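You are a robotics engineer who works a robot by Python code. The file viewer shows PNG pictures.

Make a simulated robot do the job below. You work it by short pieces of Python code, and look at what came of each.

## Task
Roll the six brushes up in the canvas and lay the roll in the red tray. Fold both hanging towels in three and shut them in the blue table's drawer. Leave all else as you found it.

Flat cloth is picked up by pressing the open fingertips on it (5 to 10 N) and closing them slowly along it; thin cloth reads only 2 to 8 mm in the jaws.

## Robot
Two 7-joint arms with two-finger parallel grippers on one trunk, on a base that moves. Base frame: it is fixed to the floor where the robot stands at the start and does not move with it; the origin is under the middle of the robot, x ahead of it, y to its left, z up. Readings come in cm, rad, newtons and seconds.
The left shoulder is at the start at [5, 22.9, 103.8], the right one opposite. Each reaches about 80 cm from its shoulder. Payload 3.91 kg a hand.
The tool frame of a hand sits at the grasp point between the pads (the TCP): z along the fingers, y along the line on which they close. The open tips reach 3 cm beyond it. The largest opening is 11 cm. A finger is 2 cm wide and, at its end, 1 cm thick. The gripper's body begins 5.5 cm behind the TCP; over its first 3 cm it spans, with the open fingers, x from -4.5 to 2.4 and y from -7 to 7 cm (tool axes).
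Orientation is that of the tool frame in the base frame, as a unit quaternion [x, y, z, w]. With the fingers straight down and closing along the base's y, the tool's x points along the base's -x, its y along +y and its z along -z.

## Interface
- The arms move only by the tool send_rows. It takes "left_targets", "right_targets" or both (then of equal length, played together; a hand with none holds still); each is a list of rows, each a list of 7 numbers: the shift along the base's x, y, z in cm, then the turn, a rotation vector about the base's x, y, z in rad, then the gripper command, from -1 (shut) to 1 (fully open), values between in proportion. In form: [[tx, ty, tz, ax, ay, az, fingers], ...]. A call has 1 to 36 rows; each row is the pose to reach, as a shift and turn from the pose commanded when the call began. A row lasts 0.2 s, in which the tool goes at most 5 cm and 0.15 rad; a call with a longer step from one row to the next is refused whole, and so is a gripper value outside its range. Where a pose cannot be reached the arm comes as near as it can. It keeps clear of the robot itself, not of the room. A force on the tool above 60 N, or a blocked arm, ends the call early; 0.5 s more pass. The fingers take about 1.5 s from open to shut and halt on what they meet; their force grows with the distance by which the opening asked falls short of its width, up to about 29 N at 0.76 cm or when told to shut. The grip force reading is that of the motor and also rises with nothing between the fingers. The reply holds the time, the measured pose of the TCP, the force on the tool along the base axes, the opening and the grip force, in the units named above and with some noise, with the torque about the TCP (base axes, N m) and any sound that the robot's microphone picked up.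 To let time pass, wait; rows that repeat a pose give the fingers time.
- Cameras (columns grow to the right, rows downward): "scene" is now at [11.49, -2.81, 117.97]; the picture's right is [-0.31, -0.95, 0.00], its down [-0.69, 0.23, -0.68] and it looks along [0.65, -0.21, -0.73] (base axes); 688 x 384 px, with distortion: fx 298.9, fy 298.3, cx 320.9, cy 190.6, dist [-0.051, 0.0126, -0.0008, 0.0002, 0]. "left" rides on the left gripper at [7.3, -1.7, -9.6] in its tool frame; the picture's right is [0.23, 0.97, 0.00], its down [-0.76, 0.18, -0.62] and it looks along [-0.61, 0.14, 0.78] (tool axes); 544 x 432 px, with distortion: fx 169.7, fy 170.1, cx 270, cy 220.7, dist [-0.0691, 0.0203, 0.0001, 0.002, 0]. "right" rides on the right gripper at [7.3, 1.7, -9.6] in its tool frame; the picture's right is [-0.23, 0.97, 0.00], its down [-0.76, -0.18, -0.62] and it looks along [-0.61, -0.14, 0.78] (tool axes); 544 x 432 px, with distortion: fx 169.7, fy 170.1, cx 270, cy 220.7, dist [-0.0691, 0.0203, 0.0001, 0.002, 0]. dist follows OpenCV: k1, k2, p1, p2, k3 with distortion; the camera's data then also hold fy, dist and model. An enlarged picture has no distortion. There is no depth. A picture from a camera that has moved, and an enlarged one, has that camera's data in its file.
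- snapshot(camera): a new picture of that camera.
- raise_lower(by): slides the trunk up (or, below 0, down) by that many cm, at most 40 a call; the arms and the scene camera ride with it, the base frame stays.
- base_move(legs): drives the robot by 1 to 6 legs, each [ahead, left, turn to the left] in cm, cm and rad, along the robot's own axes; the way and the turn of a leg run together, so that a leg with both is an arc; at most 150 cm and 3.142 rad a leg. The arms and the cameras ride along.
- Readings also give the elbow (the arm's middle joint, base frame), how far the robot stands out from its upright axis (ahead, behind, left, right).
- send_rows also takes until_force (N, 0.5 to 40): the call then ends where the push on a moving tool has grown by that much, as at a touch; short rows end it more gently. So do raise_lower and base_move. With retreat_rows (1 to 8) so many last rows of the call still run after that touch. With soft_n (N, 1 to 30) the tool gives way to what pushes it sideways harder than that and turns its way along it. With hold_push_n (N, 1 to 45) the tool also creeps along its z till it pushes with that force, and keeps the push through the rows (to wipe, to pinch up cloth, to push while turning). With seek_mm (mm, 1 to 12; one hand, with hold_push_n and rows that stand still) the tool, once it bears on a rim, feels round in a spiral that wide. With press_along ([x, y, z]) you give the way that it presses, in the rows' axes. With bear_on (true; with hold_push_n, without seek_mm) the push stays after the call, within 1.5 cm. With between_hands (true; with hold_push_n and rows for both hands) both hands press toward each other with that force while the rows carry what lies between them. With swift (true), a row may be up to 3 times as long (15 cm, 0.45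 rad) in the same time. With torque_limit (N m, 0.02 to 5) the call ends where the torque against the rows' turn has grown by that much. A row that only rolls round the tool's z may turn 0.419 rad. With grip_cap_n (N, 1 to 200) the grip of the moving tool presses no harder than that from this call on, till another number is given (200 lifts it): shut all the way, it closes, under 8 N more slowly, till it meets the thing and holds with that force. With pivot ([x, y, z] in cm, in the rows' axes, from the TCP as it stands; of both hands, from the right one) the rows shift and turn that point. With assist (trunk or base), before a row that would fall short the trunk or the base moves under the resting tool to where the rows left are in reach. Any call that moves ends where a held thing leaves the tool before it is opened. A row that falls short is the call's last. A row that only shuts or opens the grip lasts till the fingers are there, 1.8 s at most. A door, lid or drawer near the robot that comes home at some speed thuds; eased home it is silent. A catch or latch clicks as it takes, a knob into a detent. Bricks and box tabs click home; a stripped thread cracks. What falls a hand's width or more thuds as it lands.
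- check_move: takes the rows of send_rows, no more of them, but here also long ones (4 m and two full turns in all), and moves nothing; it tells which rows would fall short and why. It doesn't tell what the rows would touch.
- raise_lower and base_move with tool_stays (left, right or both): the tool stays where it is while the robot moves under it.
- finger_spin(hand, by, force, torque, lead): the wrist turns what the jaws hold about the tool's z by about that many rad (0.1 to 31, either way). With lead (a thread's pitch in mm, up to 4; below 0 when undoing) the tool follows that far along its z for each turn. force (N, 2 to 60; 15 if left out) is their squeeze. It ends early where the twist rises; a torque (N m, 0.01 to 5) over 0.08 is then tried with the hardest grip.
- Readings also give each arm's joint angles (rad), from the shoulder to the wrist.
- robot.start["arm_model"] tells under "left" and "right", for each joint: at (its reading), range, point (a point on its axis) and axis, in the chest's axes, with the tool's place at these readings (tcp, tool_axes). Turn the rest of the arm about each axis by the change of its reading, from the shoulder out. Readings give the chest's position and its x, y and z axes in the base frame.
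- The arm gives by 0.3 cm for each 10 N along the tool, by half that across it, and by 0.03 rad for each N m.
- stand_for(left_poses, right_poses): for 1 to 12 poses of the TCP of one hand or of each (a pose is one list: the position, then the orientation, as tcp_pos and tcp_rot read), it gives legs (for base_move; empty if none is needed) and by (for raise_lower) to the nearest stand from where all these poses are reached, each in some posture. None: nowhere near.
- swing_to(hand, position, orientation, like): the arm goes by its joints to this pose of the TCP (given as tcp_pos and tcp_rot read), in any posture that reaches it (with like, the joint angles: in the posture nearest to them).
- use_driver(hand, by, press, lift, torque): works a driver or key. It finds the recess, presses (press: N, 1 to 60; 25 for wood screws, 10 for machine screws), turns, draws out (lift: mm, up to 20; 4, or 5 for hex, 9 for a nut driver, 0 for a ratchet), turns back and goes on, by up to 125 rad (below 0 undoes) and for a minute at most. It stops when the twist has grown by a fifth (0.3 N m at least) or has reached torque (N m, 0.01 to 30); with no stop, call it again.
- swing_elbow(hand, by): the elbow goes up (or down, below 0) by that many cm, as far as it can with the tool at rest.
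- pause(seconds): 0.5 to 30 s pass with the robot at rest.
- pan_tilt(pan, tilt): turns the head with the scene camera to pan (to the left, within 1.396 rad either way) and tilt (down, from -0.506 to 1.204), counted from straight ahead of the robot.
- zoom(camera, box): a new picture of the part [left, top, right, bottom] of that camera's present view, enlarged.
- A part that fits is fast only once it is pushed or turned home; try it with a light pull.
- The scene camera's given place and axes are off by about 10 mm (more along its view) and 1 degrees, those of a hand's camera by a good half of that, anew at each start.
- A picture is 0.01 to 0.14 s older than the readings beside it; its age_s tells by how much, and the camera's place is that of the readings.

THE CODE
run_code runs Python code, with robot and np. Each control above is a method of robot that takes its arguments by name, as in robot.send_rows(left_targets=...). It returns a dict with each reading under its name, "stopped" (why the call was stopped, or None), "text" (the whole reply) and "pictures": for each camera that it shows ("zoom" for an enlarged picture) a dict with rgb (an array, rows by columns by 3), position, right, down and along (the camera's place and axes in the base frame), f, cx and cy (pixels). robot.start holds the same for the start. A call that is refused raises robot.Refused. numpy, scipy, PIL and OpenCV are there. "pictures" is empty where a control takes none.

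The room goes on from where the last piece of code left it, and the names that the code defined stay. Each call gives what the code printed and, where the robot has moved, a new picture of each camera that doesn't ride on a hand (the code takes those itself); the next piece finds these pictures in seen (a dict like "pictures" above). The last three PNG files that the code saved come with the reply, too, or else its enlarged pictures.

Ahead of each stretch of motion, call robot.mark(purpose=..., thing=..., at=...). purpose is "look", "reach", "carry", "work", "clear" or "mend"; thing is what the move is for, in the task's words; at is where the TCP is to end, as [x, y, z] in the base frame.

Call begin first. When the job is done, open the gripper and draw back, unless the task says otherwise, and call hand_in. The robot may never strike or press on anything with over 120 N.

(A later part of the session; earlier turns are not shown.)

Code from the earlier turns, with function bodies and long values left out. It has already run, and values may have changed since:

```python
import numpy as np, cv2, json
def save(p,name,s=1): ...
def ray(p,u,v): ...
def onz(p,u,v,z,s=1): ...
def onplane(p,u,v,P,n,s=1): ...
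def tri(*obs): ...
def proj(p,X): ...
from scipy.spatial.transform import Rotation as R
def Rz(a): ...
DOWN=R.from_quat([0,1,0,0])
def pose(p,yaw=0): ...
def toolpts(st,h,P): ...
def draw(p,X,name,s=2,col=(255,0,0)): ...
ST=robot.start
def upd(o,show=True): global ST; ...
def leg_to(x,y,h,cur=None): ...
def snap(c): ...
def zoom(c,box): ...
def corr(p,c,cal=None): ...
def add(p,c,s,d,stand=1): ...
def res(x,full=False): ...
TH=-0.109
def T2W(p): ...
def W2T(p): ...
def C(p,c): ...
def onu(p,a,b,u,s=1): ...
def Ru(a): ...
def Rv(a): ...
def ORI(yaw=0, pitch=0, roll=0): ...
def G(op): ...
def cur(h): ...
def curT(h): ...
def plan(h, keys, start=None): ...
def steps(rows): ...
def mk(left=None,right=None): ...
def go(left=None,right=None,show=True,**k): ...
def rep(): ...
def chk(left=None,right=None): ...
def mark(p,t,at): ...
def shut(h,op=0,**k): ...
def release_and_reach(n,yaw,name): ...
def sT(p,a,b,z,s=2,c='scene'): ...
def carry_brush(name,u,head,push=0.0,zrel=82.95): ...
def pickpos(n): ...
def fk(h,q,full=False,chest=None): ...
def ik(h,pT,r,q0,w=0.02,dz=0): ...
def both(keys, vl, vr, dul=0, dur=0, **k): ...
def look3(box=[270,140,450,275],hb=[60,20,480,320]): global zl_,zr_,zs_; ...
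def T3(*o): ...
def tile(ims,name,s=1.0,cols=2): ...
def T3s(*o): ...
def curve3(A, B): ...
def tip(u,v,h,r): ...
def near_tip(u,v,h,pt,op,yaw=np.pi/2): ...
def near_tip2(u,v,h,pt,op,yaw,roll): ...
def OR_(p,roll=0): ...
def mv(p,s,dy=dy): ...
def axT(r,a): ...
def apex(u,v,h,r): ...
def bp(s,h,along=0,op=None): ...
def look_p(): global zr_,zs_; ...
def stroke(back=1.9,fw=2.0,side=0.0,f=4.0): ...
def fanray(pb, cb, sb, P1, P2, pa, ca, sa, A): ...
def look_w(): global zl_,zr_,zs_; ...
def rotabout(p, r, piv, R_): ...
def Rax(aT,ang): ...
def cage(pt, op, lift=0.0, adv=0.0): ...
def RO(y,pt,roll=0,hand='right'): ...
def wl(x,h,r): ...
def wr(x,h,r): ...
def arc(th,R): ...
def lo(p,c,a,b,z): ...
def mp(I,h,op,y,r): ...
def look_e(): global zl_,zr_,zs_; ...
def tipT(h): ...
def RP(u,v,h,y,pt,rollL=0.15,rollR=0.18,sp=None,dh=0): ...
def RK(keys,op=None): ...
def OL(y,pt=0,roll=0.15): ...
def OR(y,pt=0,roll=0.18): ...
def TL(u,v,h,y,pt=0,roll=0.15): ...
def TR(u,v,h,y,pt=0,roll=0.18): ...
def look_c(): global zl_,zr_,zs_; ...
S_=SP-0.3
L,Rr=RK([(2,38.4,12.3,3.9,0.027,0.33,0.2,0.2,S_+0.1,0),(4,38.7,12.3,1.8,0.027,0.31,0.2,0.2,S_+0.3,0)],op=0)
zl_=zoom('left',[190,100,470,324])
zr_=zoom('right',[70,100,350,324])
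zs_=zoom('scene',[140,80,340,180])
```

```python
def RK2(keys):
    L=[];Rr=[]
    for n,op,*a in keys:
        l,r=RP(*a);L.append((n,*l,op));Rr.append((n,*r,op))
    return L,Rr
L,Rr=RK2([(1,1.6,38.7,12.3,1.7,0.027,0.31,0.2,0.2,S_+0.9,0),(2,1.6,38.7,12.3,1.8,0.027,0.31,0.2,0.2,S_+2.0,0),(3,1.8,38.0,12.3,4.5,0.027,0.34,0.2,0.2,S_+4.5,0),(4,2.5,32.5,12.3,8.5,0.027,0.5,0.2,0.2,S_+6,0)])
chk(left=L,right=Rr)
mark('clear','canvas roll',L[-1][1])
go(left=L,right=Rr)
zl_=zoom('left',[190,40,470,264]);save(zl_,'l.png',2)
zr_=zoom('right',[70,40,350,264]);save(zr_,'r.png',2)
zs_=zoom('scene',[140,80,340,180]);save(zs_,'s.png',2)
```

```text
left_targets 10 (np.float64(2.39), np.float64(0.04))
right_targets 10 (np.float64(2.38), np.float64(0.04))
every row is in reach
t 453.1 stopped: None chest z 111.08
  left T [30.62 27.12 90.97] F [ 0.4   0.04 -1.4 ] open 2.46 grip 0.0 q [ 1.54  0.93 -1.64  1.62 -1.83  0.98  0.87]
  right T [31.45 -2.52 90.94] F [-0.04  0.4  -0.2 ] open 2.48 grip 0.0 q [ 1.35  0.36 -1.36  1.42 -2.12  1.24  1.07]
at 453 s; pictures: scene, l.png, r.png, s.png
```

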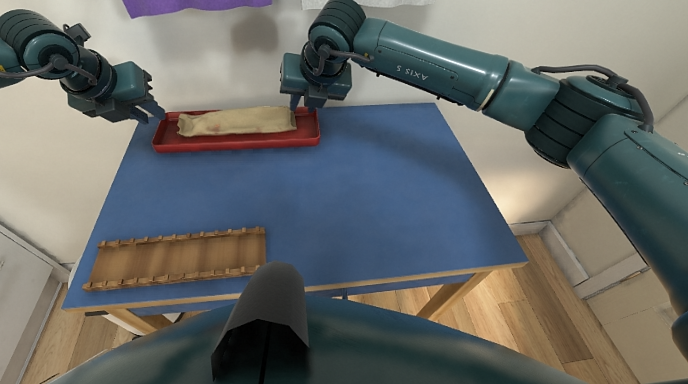

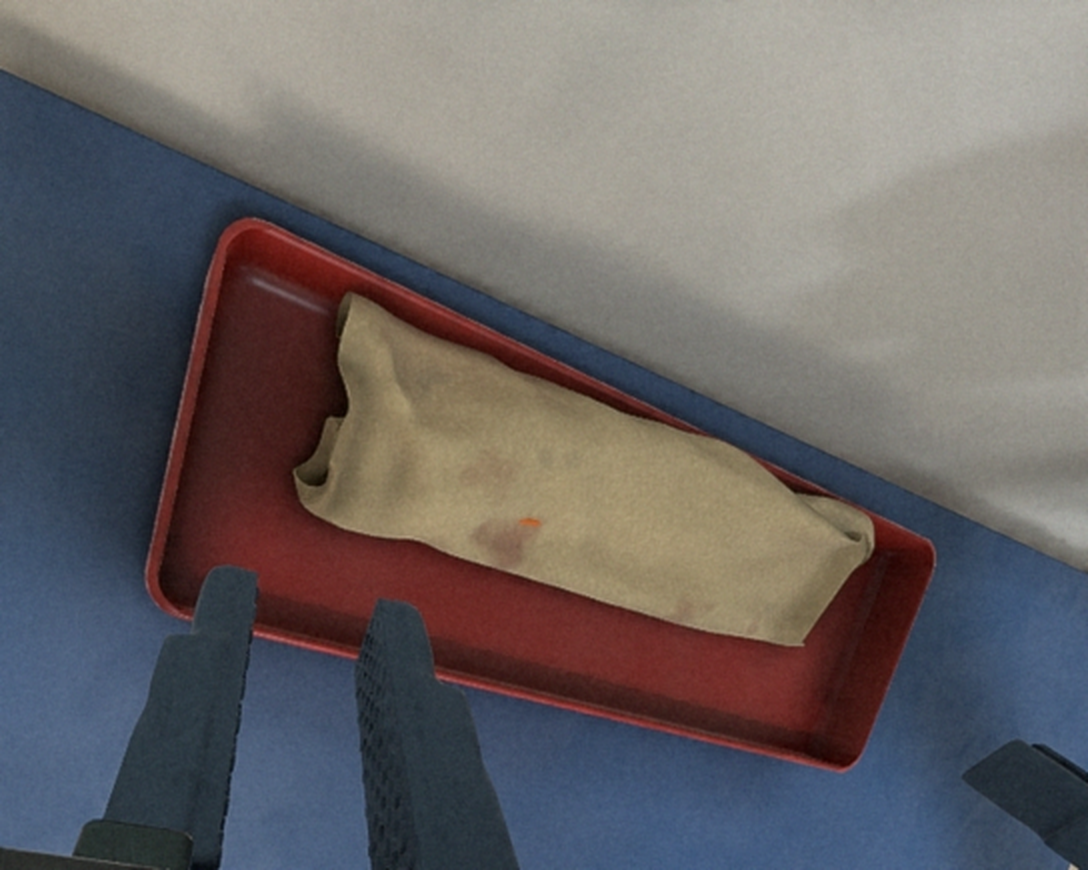

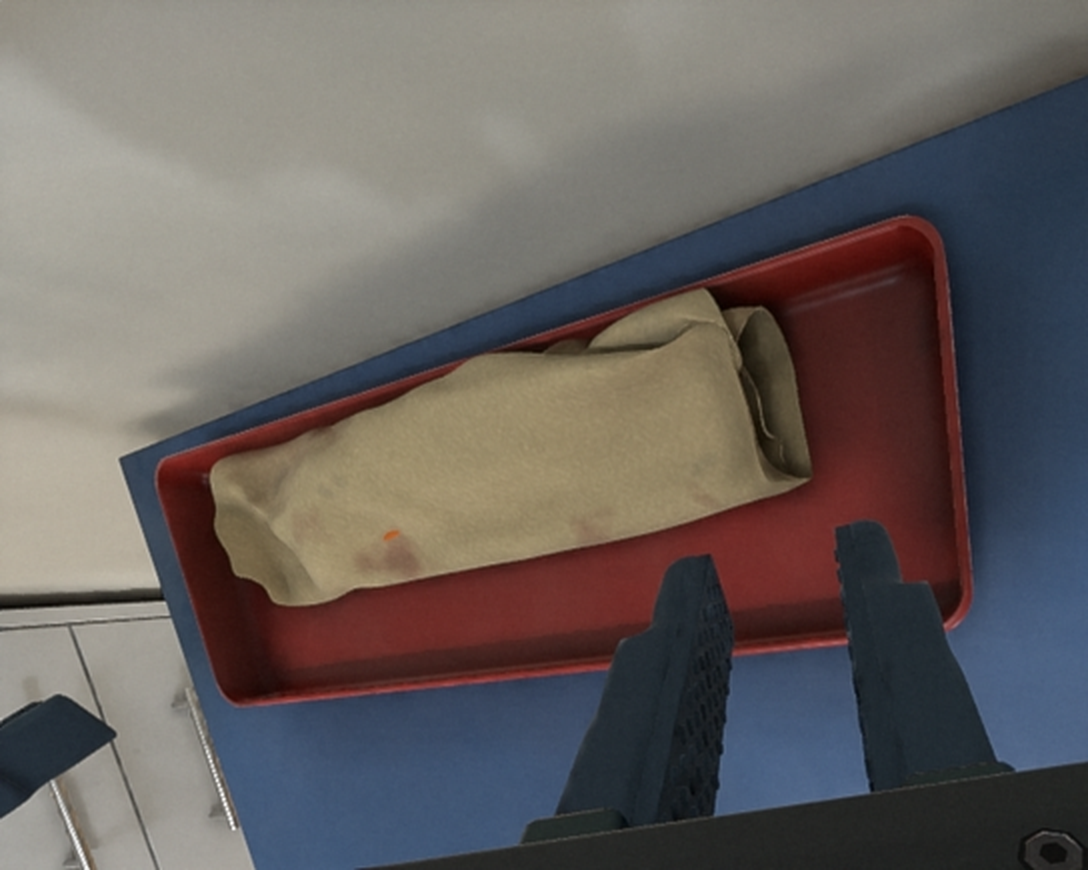

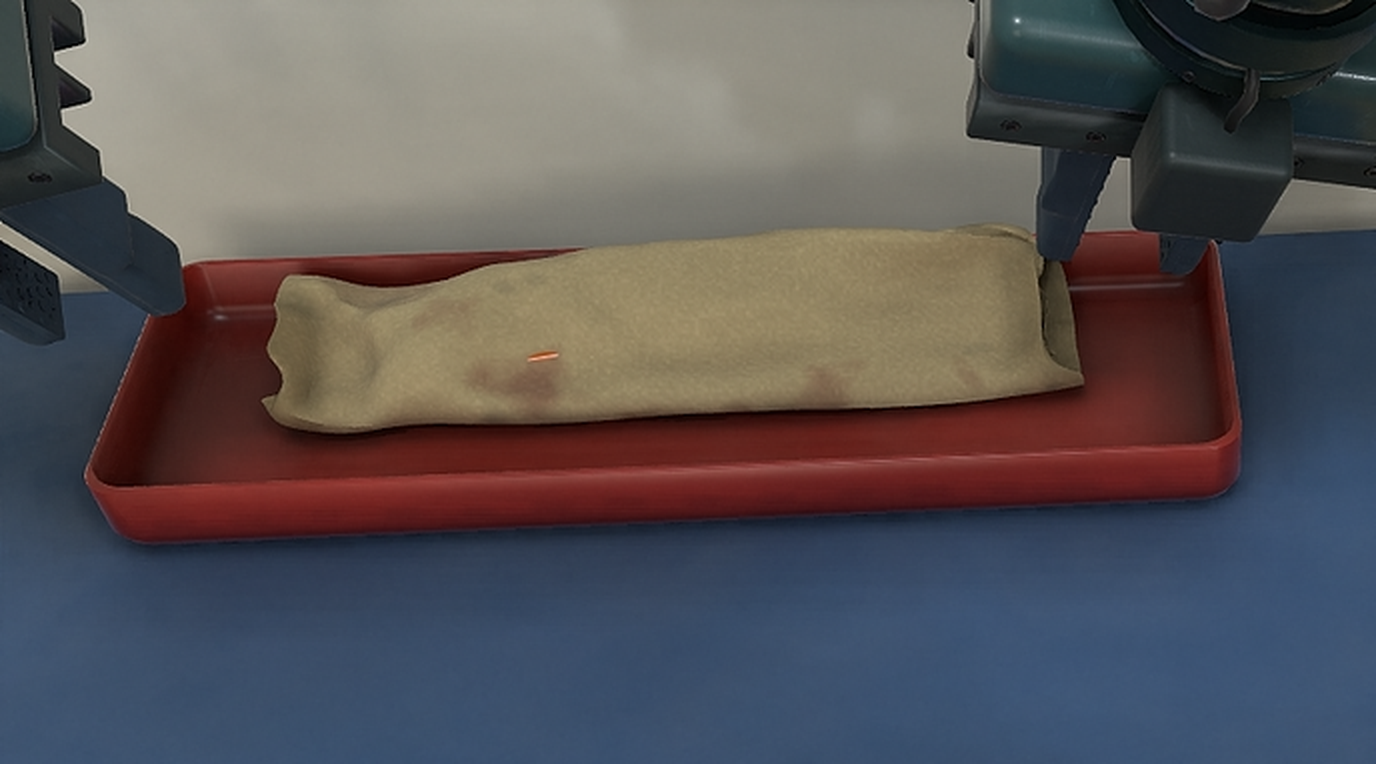

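```python
print(robot.start['text'] if 'text' in robot.start else robot.start.keys())
print(robot.start['pictures'].keys())
save(robot.start['pictures']['scene'],'s0.png',2)
print(W2T(np.array([0,0,0.])))
pl=snap('left');pr=snap('right');save(pl,'l.png',2);save(pr,'r.png',2)
```

```text
time_s: 0.0
left_tcp_pos: [45.12, 2.04, 94.19]
left_tcp_rot: [-0.003, 1.0, 0.003, -0.001]
left_ft_force: [0.0, 0.0, 0.0]
left_ft_torque: [0.0, 0.0, 0.0]
left_opening: 11.0
left_grasp_force: 0.0
left_joint angles: [1.845, 0.291, -1.628, 1.555, -1.309, 1.602, -1.876]
left_elbow: [34.19, 29.9, 111.91]
right_tcp_pos: [37.21, -27.1, 87.96]
right_tcp_rot: [0.001, 1.0, -0.004, -0.002]
right_ft_force: [0.0, 0.0, 0.0]
right_ft_torque: [0.0, 0.0, 0.0]
right_opening: 11.0
right_grasp_force: 0.0
right_joint angles: [-0.518, 2.384, 0.36, 2.145, -1.084, 0.991, -2.351]
right_elbow: [17.99, -43.71, 122.8]
trunk travel left (down, up): [-25.8, 24.5]
robot x, y, heading: [0.01, -0.28, 0.003]
stands out: [50.0, 30.0, 36.0, 51.0]
chest position: [-0.0, -0.02, 103.81]
chest axes: [[1.0, 0.0, 0.0], [0.0, 1.0, 0.0], [0.0, 0.0, 1.0]]
head pan, tilt: [-0.318, 0.817]
dict_keys(['scene', 'right', 'left'])
[-52.11  12.03   0.  ]
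at 453 s; pictures: s0.png, l.png, r.png
```

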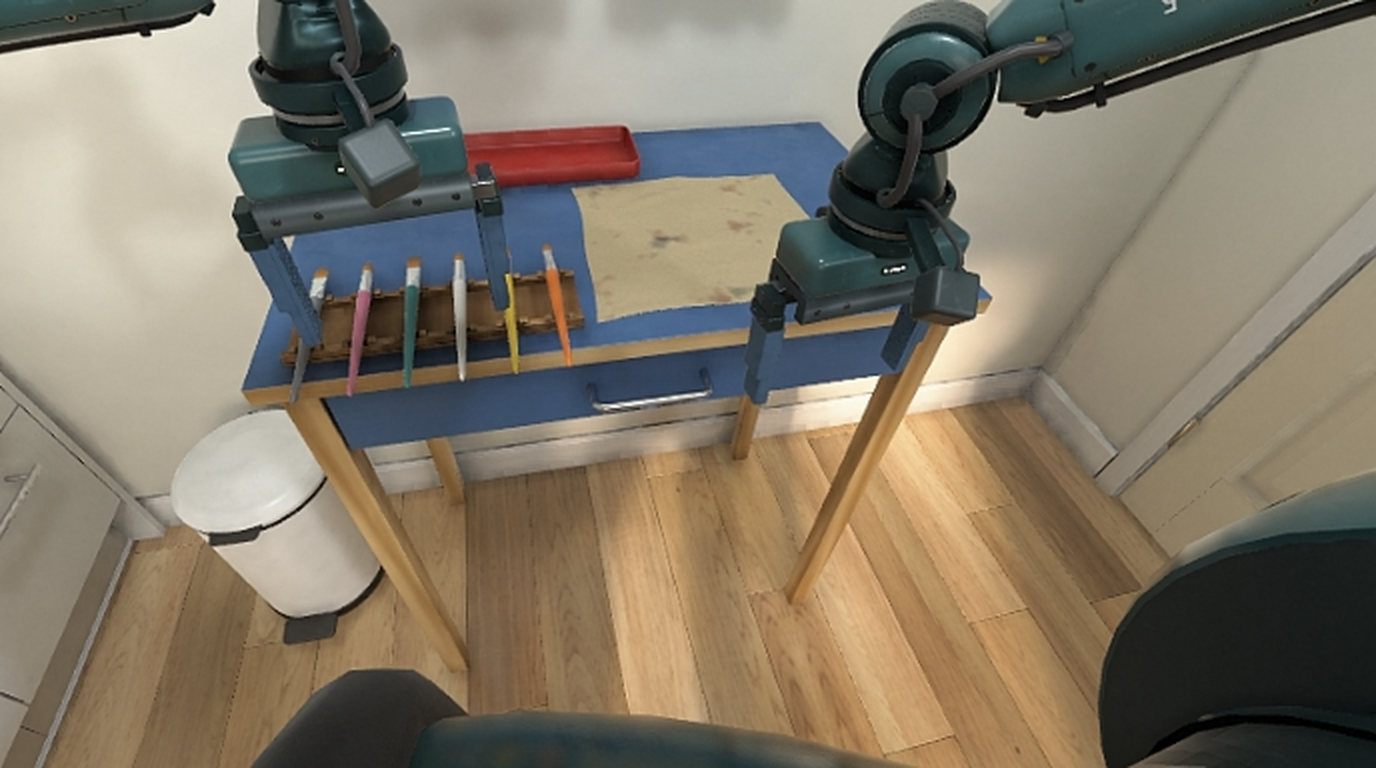

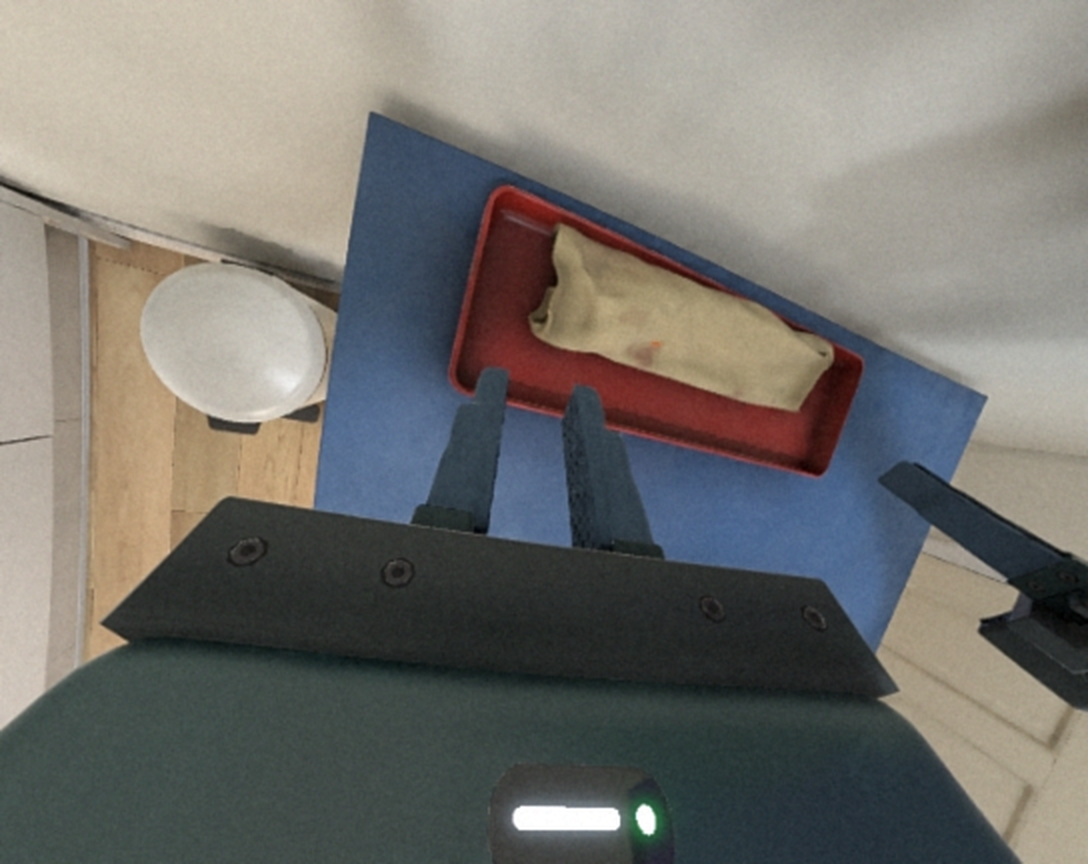

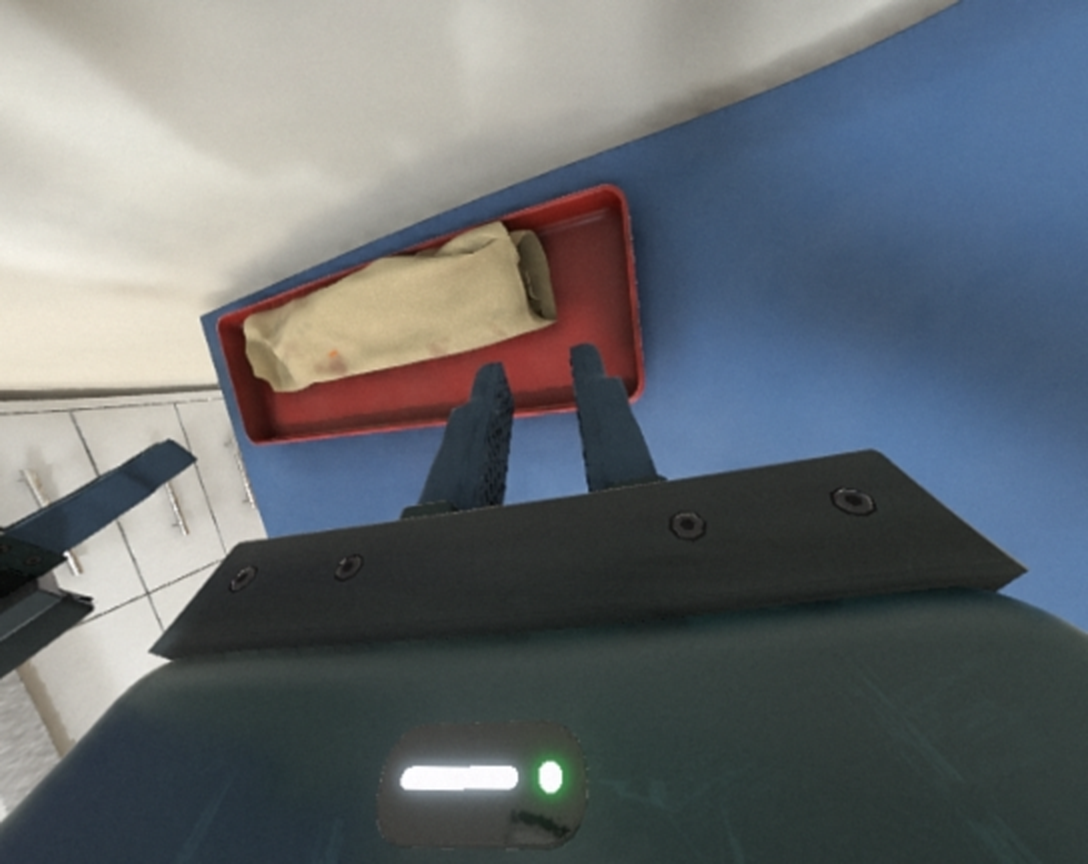

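```python
def rows_to(h,seq):
    p0,r0=cur(h);out=[]
    for p,r in seq: out.append([*map(float,T2W(p)-p0),*map(float,(r*r0.inv()).as_rotvec()),0.0])
    return out
bT=W2T(np.array([*ST['robot x, y, heading'][:2],0]));print(bT)
r_=ORI(-np.pi/2,0.0,1.1)
for z in(60,68,76,85,100):
    seq=[(np.array([10,-10,90]),ORI(-np.pi/2,0.2,0.3)),(np.array([5,bT[1]-3,z]),r_)]+[(np.array([bT[0]+d,bT[1]-3,z]),r_) for d in range(30,6,-2)]
    t=robot.check_move(right_targets=rows_to('right',seq))['text']
    print(z,t[:700]);print()
```

```text
[-28.62   2.35   0.  ]
60 right hand would fall short: row 8, 9, 10, 11, 12, 13, 14 (row 8: the arm would meet the robot's body; short by 1.5 cm and 0.0 rad; no clear posture reaches the last pose from here; it does with the base -14.1 cm ahead and 14.1 to the left; with assist the robot looks for a place from which the rows are in reach)

68 right hand would fall short: row 8, 9, 10, 11, 12, 13, 14 (row 8: the arm would meet the robot's body; short by 1.5 cm and 0.0 rad; no clear posture reaches the last pose from here; it does with the base -10.0 cm ahead and 0.0 to the left and the trunk moved by -15.0; with assist the robot looks for a place from which the rows are in reach)

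76 right hand would fall short: row 11, 12, 13, 14 (row 11: the arm would meet the robot's body; short by 1.9 cm and 0.0 rad; no clear posture reaches the last pose from here; it does with the base -10.0 cm ahead and 0.0 to the left; with assist the robot looks for a place from which the rows are in reach)

85 right hand would fall short: row 9, 10, 11, 12, 13, 14 (row 9: joint 4 at its end (1 is at the shoulder); short by 0.6 cm and 0.0 rad; no clear posture reaches the last pose from here; it does with the base -10.0 cm ahead and 0.0 to the left and the trunk moved by 15.0; with assist the robot looks for a place from which the rows are in reach)

100 right hand would fall short: row 5, 6, 7, 8, 9, 10, 11, 12, 13, 14 (row 5: joint 4 at its end (1 is at the shoulder); short by 0.9 cm and 0.0 rad; no clear posture reaches the last pose from here; it does with the base -20.0 cm ahead and 0.0 to the left; with assist the robot looks for a place from which the rows are in reach)
at 453 s; pictures: scene
```

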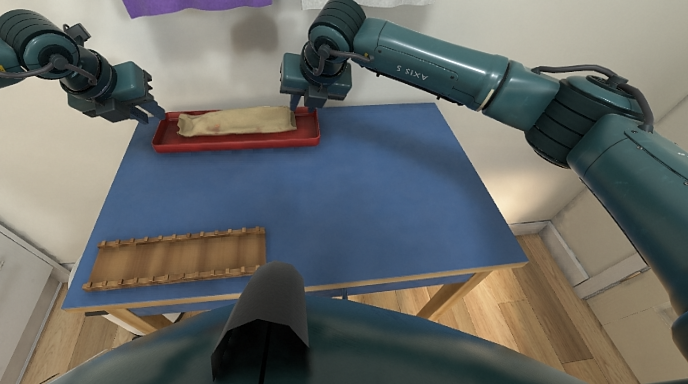

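```python
def baseT(): return W2T(np.array([*ST['robot x, y, heading'][:2],0]))[:2],ST['robot x, y, heading'][2]-TH
def base_to(u,v,hd=0,**k):
    w=T2W([u,v,0]);o=robot.base_move(legs=[leg_to(w[0],w[1],TH+hd)],**k);upd(o,False);print('base',baseT(),o['stopped']);return o
mark('reach','drawer handle',tipT('right')+[-28,9,3])
base_to(-56,11)
o=robot.pan_tilt(pan=-0.15,tilt=0.66);upd(o,False)
rep()
ps=snap('scene');save(ps,'s.png',2)
pr=snap('right');save(pr,'r.png',2)
```

```text
base (array([-55.77,  10.81]), 0.0020000000000000018) None
t 456.5 stopped: None chest z 111.09
  left T [ 2.72 37.11 90.98] F [ 0.22 -0.18 -1.4 ] open 2.46 grip 0.0 q [ 1.54  0.93 -1.64  1.62 -1.82  0.99  0.87]
  right T [ 4.31  7.49 90.93] F [ 0.17  0.32 -0.2 ] open 2.48 grip 0.0 q [ 1.35  0.36 -1.36  1.42 -2.12  1.24  1.07]
at 456 s; pictures: scene, s.png, r.png
```

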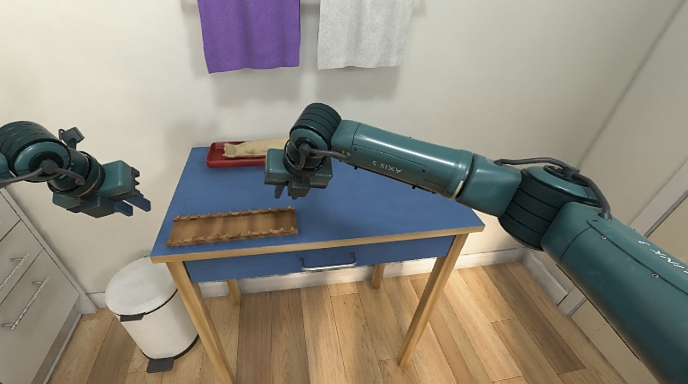

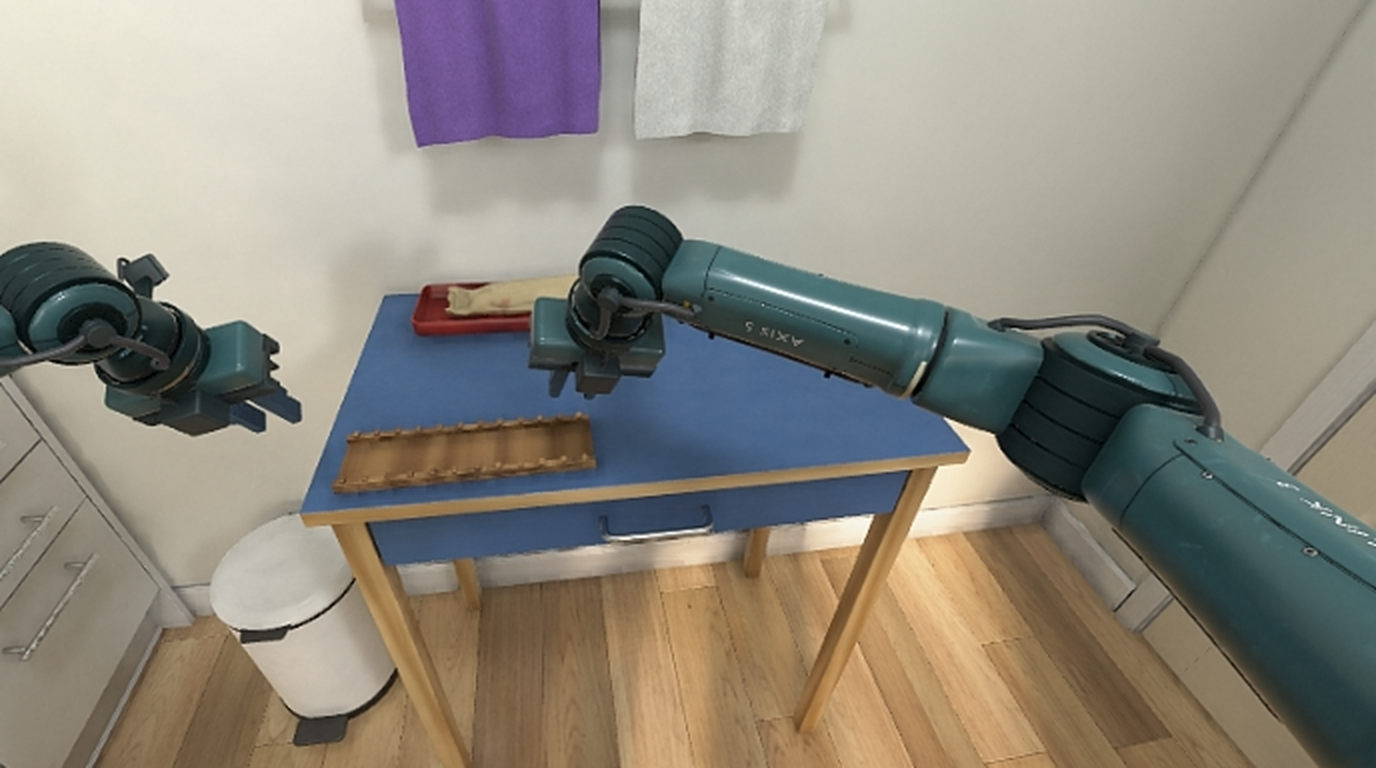

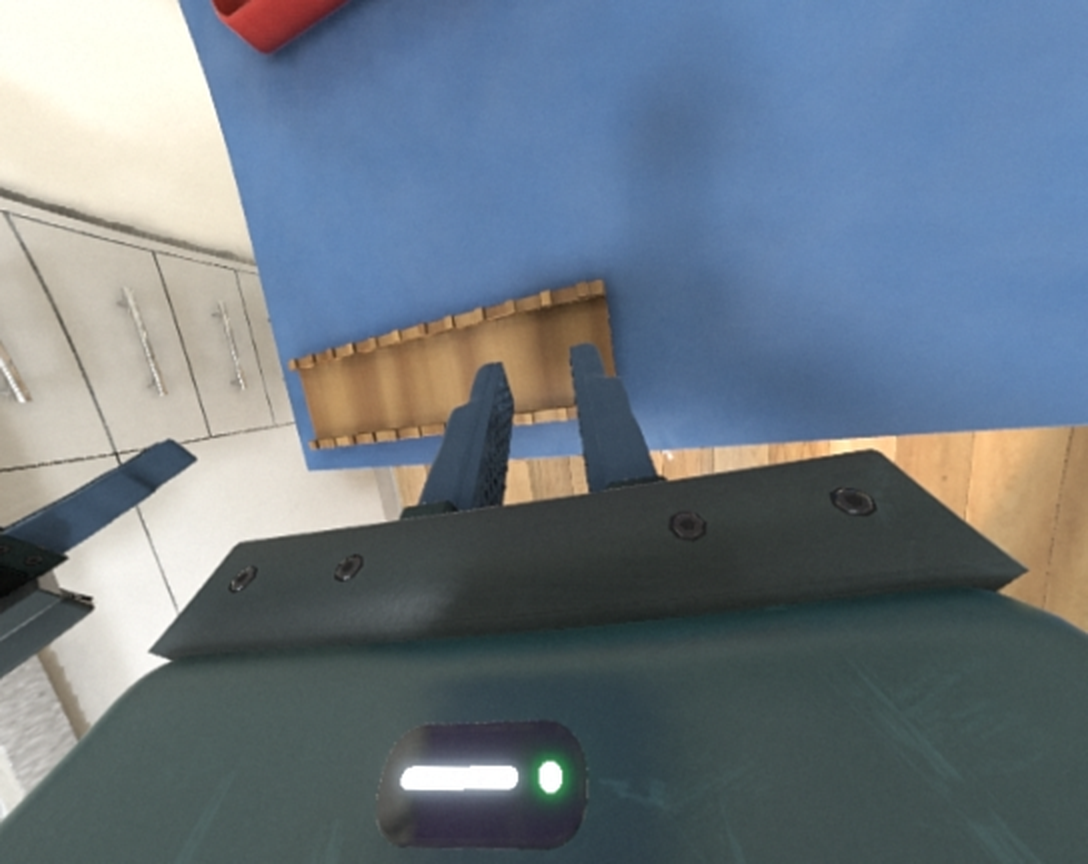

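```python
zh=zoom('scene',[280,230,380,286]);save(zh,'h.png',2)
zt=zoom('scene',[180,0,430,100]);save(zt,'t.png',2)
zd=zoom('scene',[140,200,500,330]);save(zd,'d.png',2)
print(sT(ps,302,514,79.5),sT(ps,969,450,79.5),sT(ps,385,295,79.5))
```

```text
[-0.07 36.26 79.5 ] [  0.23 -36.59  79.5 ] [44.87 36.42 79.5 ]
at 456 s; pictures: h.png, t.png, d.png
```

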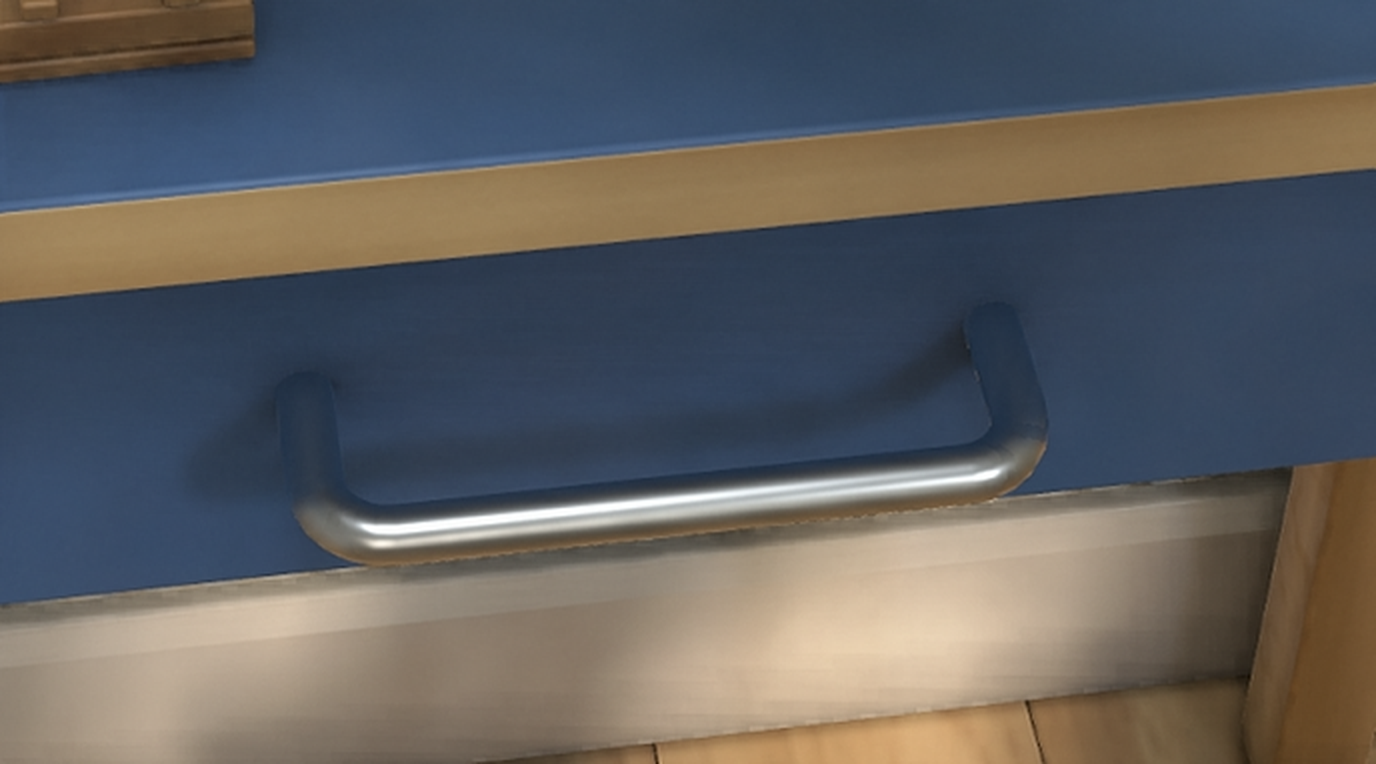

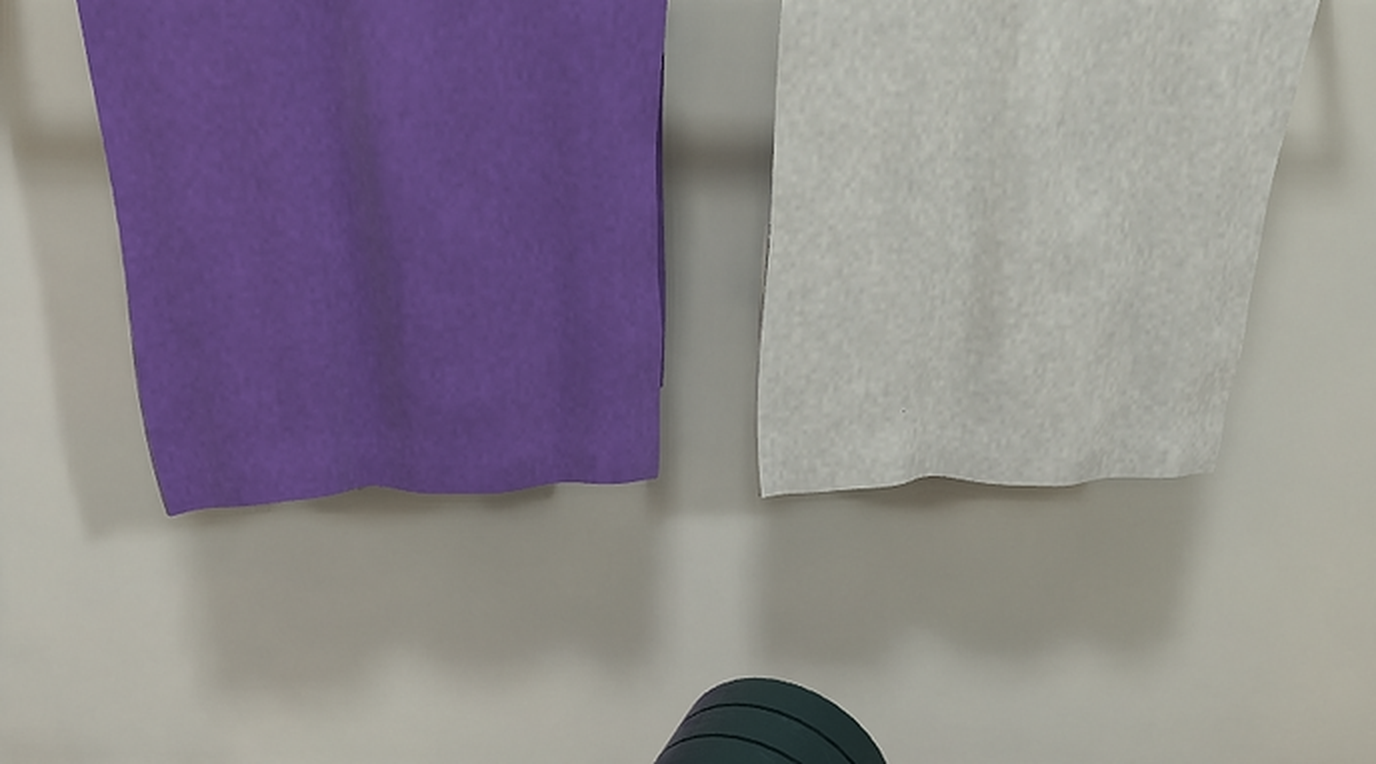

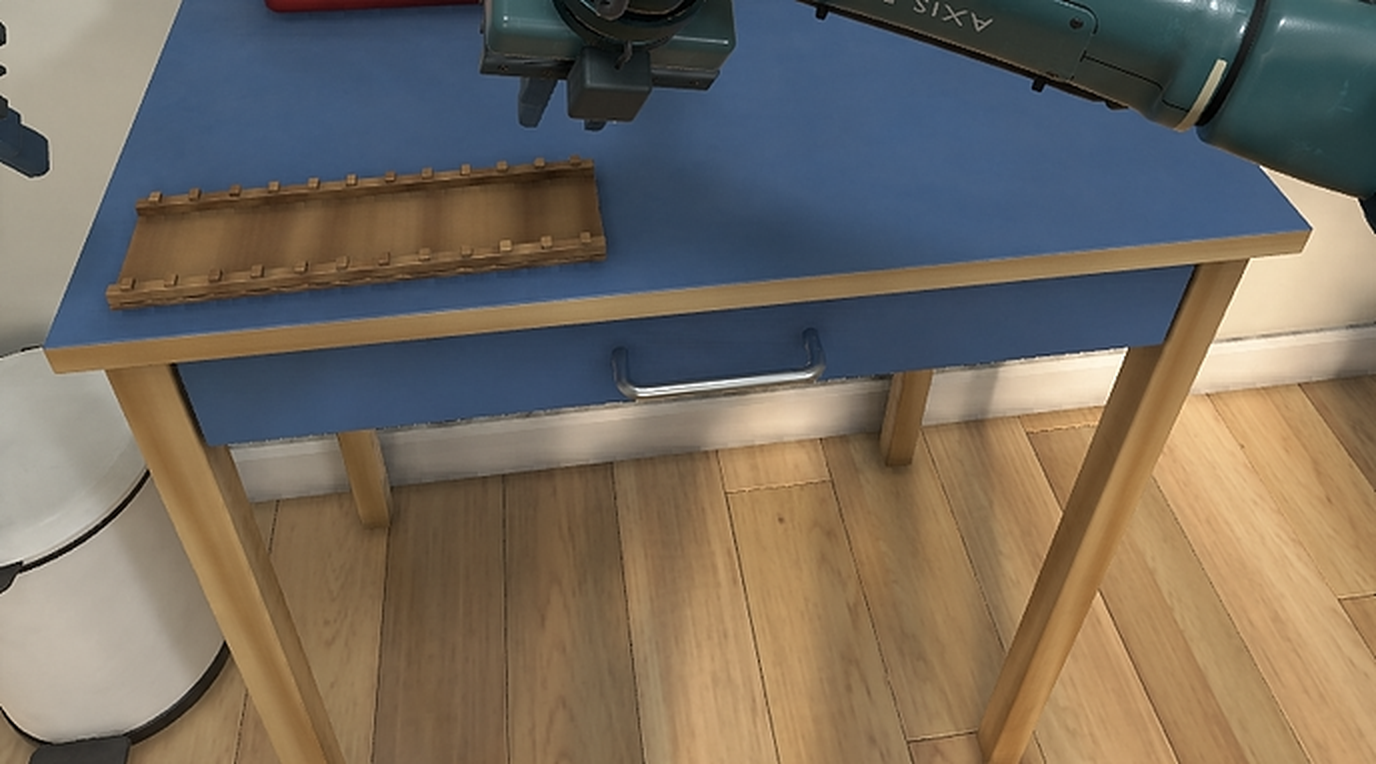

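```python
def oU(p,a,b,u,s=2,c='scene'): return onu(C(p,c),a,b,u,s)
for u in(0,1,2,3):
    print(u,'posts',oU(zh,305,400,u),oU(zh,991,327,u),'bottom',oU(zd,207,445,u),oU(zd,1163,345,u))
for u in(-4,-3,-2,-1):
    print(u,'bar',oU(zh,400,533,u),oU(zh,680,503,u),oU(zh,950,476,u))
print('top lower edge',oU(zh,680,235,0.1),'upper',oU(zh,680,150,0.1))
p0=robot.start['pictures']['scene']
print(T3((p0,'scene',655,402),(zh,'scene',690,502)),T3((p0,'scene',351,449),(zd,'scene',207,445)))
for nm,(a,b) in dict(pl=(169,516),pr=(658,478),pb=(662,386),wl=(762,497),wr=(1215,472)).items(): print(nm,oU(zt,a,b,36.5),oU(zt,a,b,38))
```

```text
0 posts [ 0.    6.05 74.29] [-0.   -5.46 74.39] bottom [ 0.   30.41 70.  ] [  0.   -29.77  69.81]
1 posts [ 1.    5.96 73.09] [ 1.   -5.81 73.18] bottom [ 1.   30.89 68.7 ] [  1.   -30.69  68.5 ]
2 posts [ 2.    5.88 71.88] [ 2.   -6.16 71.98] bottom [ 2.   31.37 67.39] [  2.   -31.6   67.19]
3 posts [ 3.    5.8  70.68] [ 3.   -6.5  70.78] bottom [ 3.   31.86 66.09] [  3.   -32.51  65.88]
-4 bar [-4.    4.95 75.78] [-4.    0.58 75.79] [-4.   -3.72 75.75]
-3 bar [-3.    4.83 74.49] [-3.    0.35 74.5 ] [-3.   -4.06 74.46]
-2 bar [-2.    4.72 73.2 ] [-2.    0.12 73.21] [-2.   -4.4  73.17]
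-1 bar [-1.    4.6  71.91] [-1.   -0.11 71.92] [-1.   -4.74 71.88]
top lower edge [ 0.1  -0.07 77.29] upper [ 0.1   0.02 79.28]
(array([ 0.69, -0.63, 69.77]), 0.05) (array([ 0.9 , 30.86, 68.81]), 0.02)
pl [ 36.5   25.35 104.35] [ 38.    25.65 103.94]
pr [ 36.5    2.8  105.72] [ 38.     2.68 105.34]
pb [ 36.5    2.54 109.74] [ 38.     2.41 109.42]
wl [ 36.5   -2.19 104.79] [ 38.    -2.41 104.38]
wr [ 36.5  -24.91 105.65] [ 38.   -25.56 105.26]
at 456 s; pictures: none, as the robot has not moved
```

```python
def O2(h,pitch,lean=0,yaw=0):
    s=1 if h=='left' else -1
    return Rz(yaw)*Rv(-pitch)*Ru(-s*lean)*Rz(TH+s*np.pi/2)*DOWN
def PT(p,r,d=3.0): return np.array(p,float)-d*axT(r,[0,0,1])   # TCP so that a point d beyond it is at p
bar=np.array([-1.7,0,72.7])
for pt,ln in[(0.7,0.3),(0.9,0.4),(1.2,0.5),(1.45,0.5),(0.7,0.5),(1.0,0.2)]:
    r=O2('right',pt,ln);p=PT(bar,r,1.3)
    seq=[(np.array([-8,0,88]),O2('right',0.6,0.2)),(p-6*axT(r,[0,0,1]),r),(p,r)]+[(p-[d,0,0],r) for d in range(4,36,4)]
    print(pt,ln,robot.check_move(right_targets=rows_to('right',seq))['text'][:260])
```

```text
0.7 0.3 right hand would fall short: row 5, 6, 7, 8, 9, 10, 11 (row 5: joint 5 at its end (1 is at the shoulder); short by 0.5 cm and 0.0 rad; no clear posture reaches the last pose from here; it does with the base 0.0 cm ahead and 10.0 to the left; it does with the t
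0.9 0.4 right hand would fall short: row 10, 11 (row 10: the arm would meet the robot's body; short by 2.8 cm and 0.0 rad; no clear posture reaches the last pose from here; it does with the base 0.0 cm ahead and 10.0 to the left; it does with the tool turned by [0.07,
1.2 0.5 right hand would fall short: row 10, 11 (row 10: the arm would meet the robot's body; short by 0.4 cm and 0.0 rad; no clear posture reaches the last pose from here; it does with the base 0.0 cm ahead and 10.0 to the left; with assist the robot looks for a plac
1.45 0.5 right hand would fall short: row 2, 3, 4, 5, 6, 7, 8, 9, 10, 11 (row 2: joint 5 at its end (1 is at the shoulder); short by 10.5 cm and 0.698 rad; no clear posture reaches the last pose from here; it does with the base 0.0 cm ahead and 10.0 to the left; with a
0.7 0.5 every row is in reach
1.0 0.2 right hand would fall short: row 2, 3, 4, 5, 6, 7, 8, 9, 10, 11 (row 2: joint 5 at its end (1 is at the shoulder); short by 5.4 cm and 0.209 rad; no clear posture reaches the last pose from here; it does with the base -7.1 cm ahead and 7.1 to the left; it does
at 456 s; pictures: scene
```

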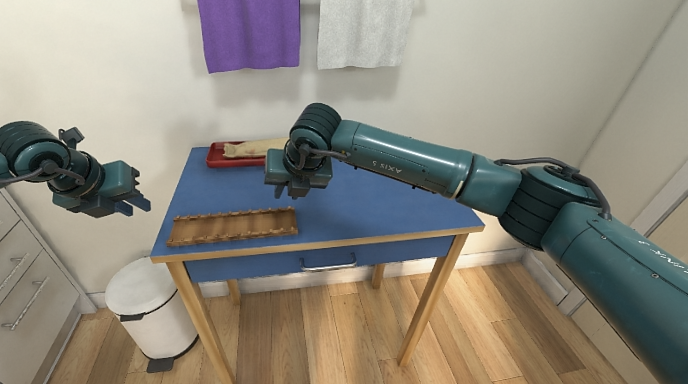

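```python
print(ST['chest position'],baseT())
def ikT(h,pT,r,q0,base,chz,w=0.02):
    b0=baseT()[0];sh=np.array([b0[0]-base[0],b0[1]-base[1],ST['chest position'][2]-chz])
    q,e=ik(h,np.array(pT)+sh,r,np.array(q0),w=w)
    P=[x-sh for x in fk(h,q,full=True)]
    return q,e,P
ql=np.array(ST['left_joint angles']);qr=np.array(ST['right_joint angles'])
for chz in(111,105,100):
  for pt in(2.2,2.35):
    for h,v,q0 in(('left',24.1,[1.3,0.4,-1.5,0.8,-1.5,-0.9,-0.1]),('right',4.0,[1.3,0.4,-1.5,0.8,-1.5,-0.9,-0.1])):
        r=O2(h,pt,0.15);q,e,P=ikT(h,PT([37.5,v,107.3],r),r,q0,(-42.5,14),chz)
        print(chz,pt,h,q.round(2),e,'elbow',P[3].round(0),'wrist',P[5].round(0),'dist',np.linalg.norm(P[5]-P[1]).round(1))
```

```text
[-3.82, -0.75, 111.09] (array([-55.81,  10.82]), 0.0020000000000000018)
111 2.2 left [ 1.29  0.03 -1.54  0.39 -1.51 -0.89 -1.91] 0.0 elbow [ -8.  36. 102.] wrist [20. 27. 94.] dist 60.6
111 2.2 right [ 1.28  0.06 -1.54  0.44 -1.49 -0.9  -1.94] 0.0 elbow [ -8.  -9. 102.] wrist [20.  1. 95.] dist 60.4
111 2.35 left [ 1.27 -0.09 -1.5   0.13 -1.69 -1.   -1.74] 1.69 elbow [ -8.  32. 102.] wrist [20. 28. 93.] dist 61.1
111 2.35 right [ 1.26 -0.08 -1.49  0.13 -1.7  -1.01 -1.74] 1.53 elbow [ -8.  -4. 102.] wrist [20.  0. 93.] dist 61.1
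105 2.2 left [ 1.38  0.14 -1.55  0.63 -1.34 -0.83 -2.09] 0.0 elbow [-7. 40. 99.] wrist [20. 27. 94.] dist 59.3
105 2.2 right [ 1.39  0.16 -1.56  0.65 -1.32 -0.83 -2.11] 0.0 elbow [ -7. -12.  99.] wrist [20.  1. 95.] dist 59.0
105 2.35 left [ 1.36 -0.1  -1.54  0.13 -1.63 -0.96 -1.74] 0.52 elbow [-8. 32. 99.] wrist [21. 27. 92.] dist 61.1
105 2.35 right [ 1.36 -0.09 -1.57  0.13 -1.6  -0.97 -1.74] 0.35 elbow [-7. -4. 99.] wrist [22.  1. 92.] dist 61.1
100 2.2 left [ 1.49  0.18 -1.61  0.71 -1.19 -0.78 -2.17] 0.0 elbow [-7. 41. 97.] wrist [20. 27. 94.] dist 58.6
100 2.2 right [ 1.49  0.2  -1.62  0.73 -1.17 -0.79 -2.19] 0.0 elbow [ -7. -13.  97.] wrist [20.  1. 95.] dist 58.4
100 2.35 left [ 1.43 -0.02 -1.54  0.29 -1.55 -0.89 -1.84] 0.0 elbow [-7. 35. 96.] wrist [22. 27. 92.] dist 60.9
100 2.35 right [ 1.43  0.03 -1.53  0.36 -1.53 -0.89 -1.89] 0.0 elbow [-7. -7. 96.] wrist [22.  1. 92.] dist 60.7
at 456 s; pictures: none, as the robot has not moved
```

```python
rH=O2('right',1.0,0.5);zH=axT(rH,[0,0,1])
pre=PT(bar,rH,1.6)-5.5*zH
r0=cur('right')[1];rm=R.from_rotvec((rH*r0.inv()).as_rotvec()*0.5)*r0
K=[(7,np.array([-7.5,1.5,87.5]),rm,2.8),(7,pre,rH,2.8)]
chk(right=K)
mark('reach','drawer handle',PT(bar,rH,1.6))
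go(right=K)
zr_=zoom('right',[120,60,420,300]);save(zr_,'r.png',2)
zs_=zoom('scene',[260,220,400,298]);save(zs_,'s.png',2)
```

```text
right_targets 14 (np.float64(2.79), np.float64(0.133))
right hand would fall short: row 10 (row 10: joint 5 at its end (1 is at the shoulder); short by 1.2 cm and 0.07 rad; another posture of the arm reaches the last pose; with assist the robot looks for a place from which the rows are in reach)
t 460.1 stopped: None chest z 111.08
  left T [ 2.73 37.12 90.94] F [ 0.2   0.02 -1.5 ] open 2.46 grip 0.0 q [ 1.53  0.93 -1.64  1.62 -1.82  0.98  0.87]
  right T [-7.27 -0.91 83.48] F [-0.18  0.68 -0.3 ] open 2.77 grip 0.0 q [ 0.35  0.62 -0.7   2.09 -2.86  1.05 -0.26]
at 460 s; pictures: scene, r.png, s.png
```

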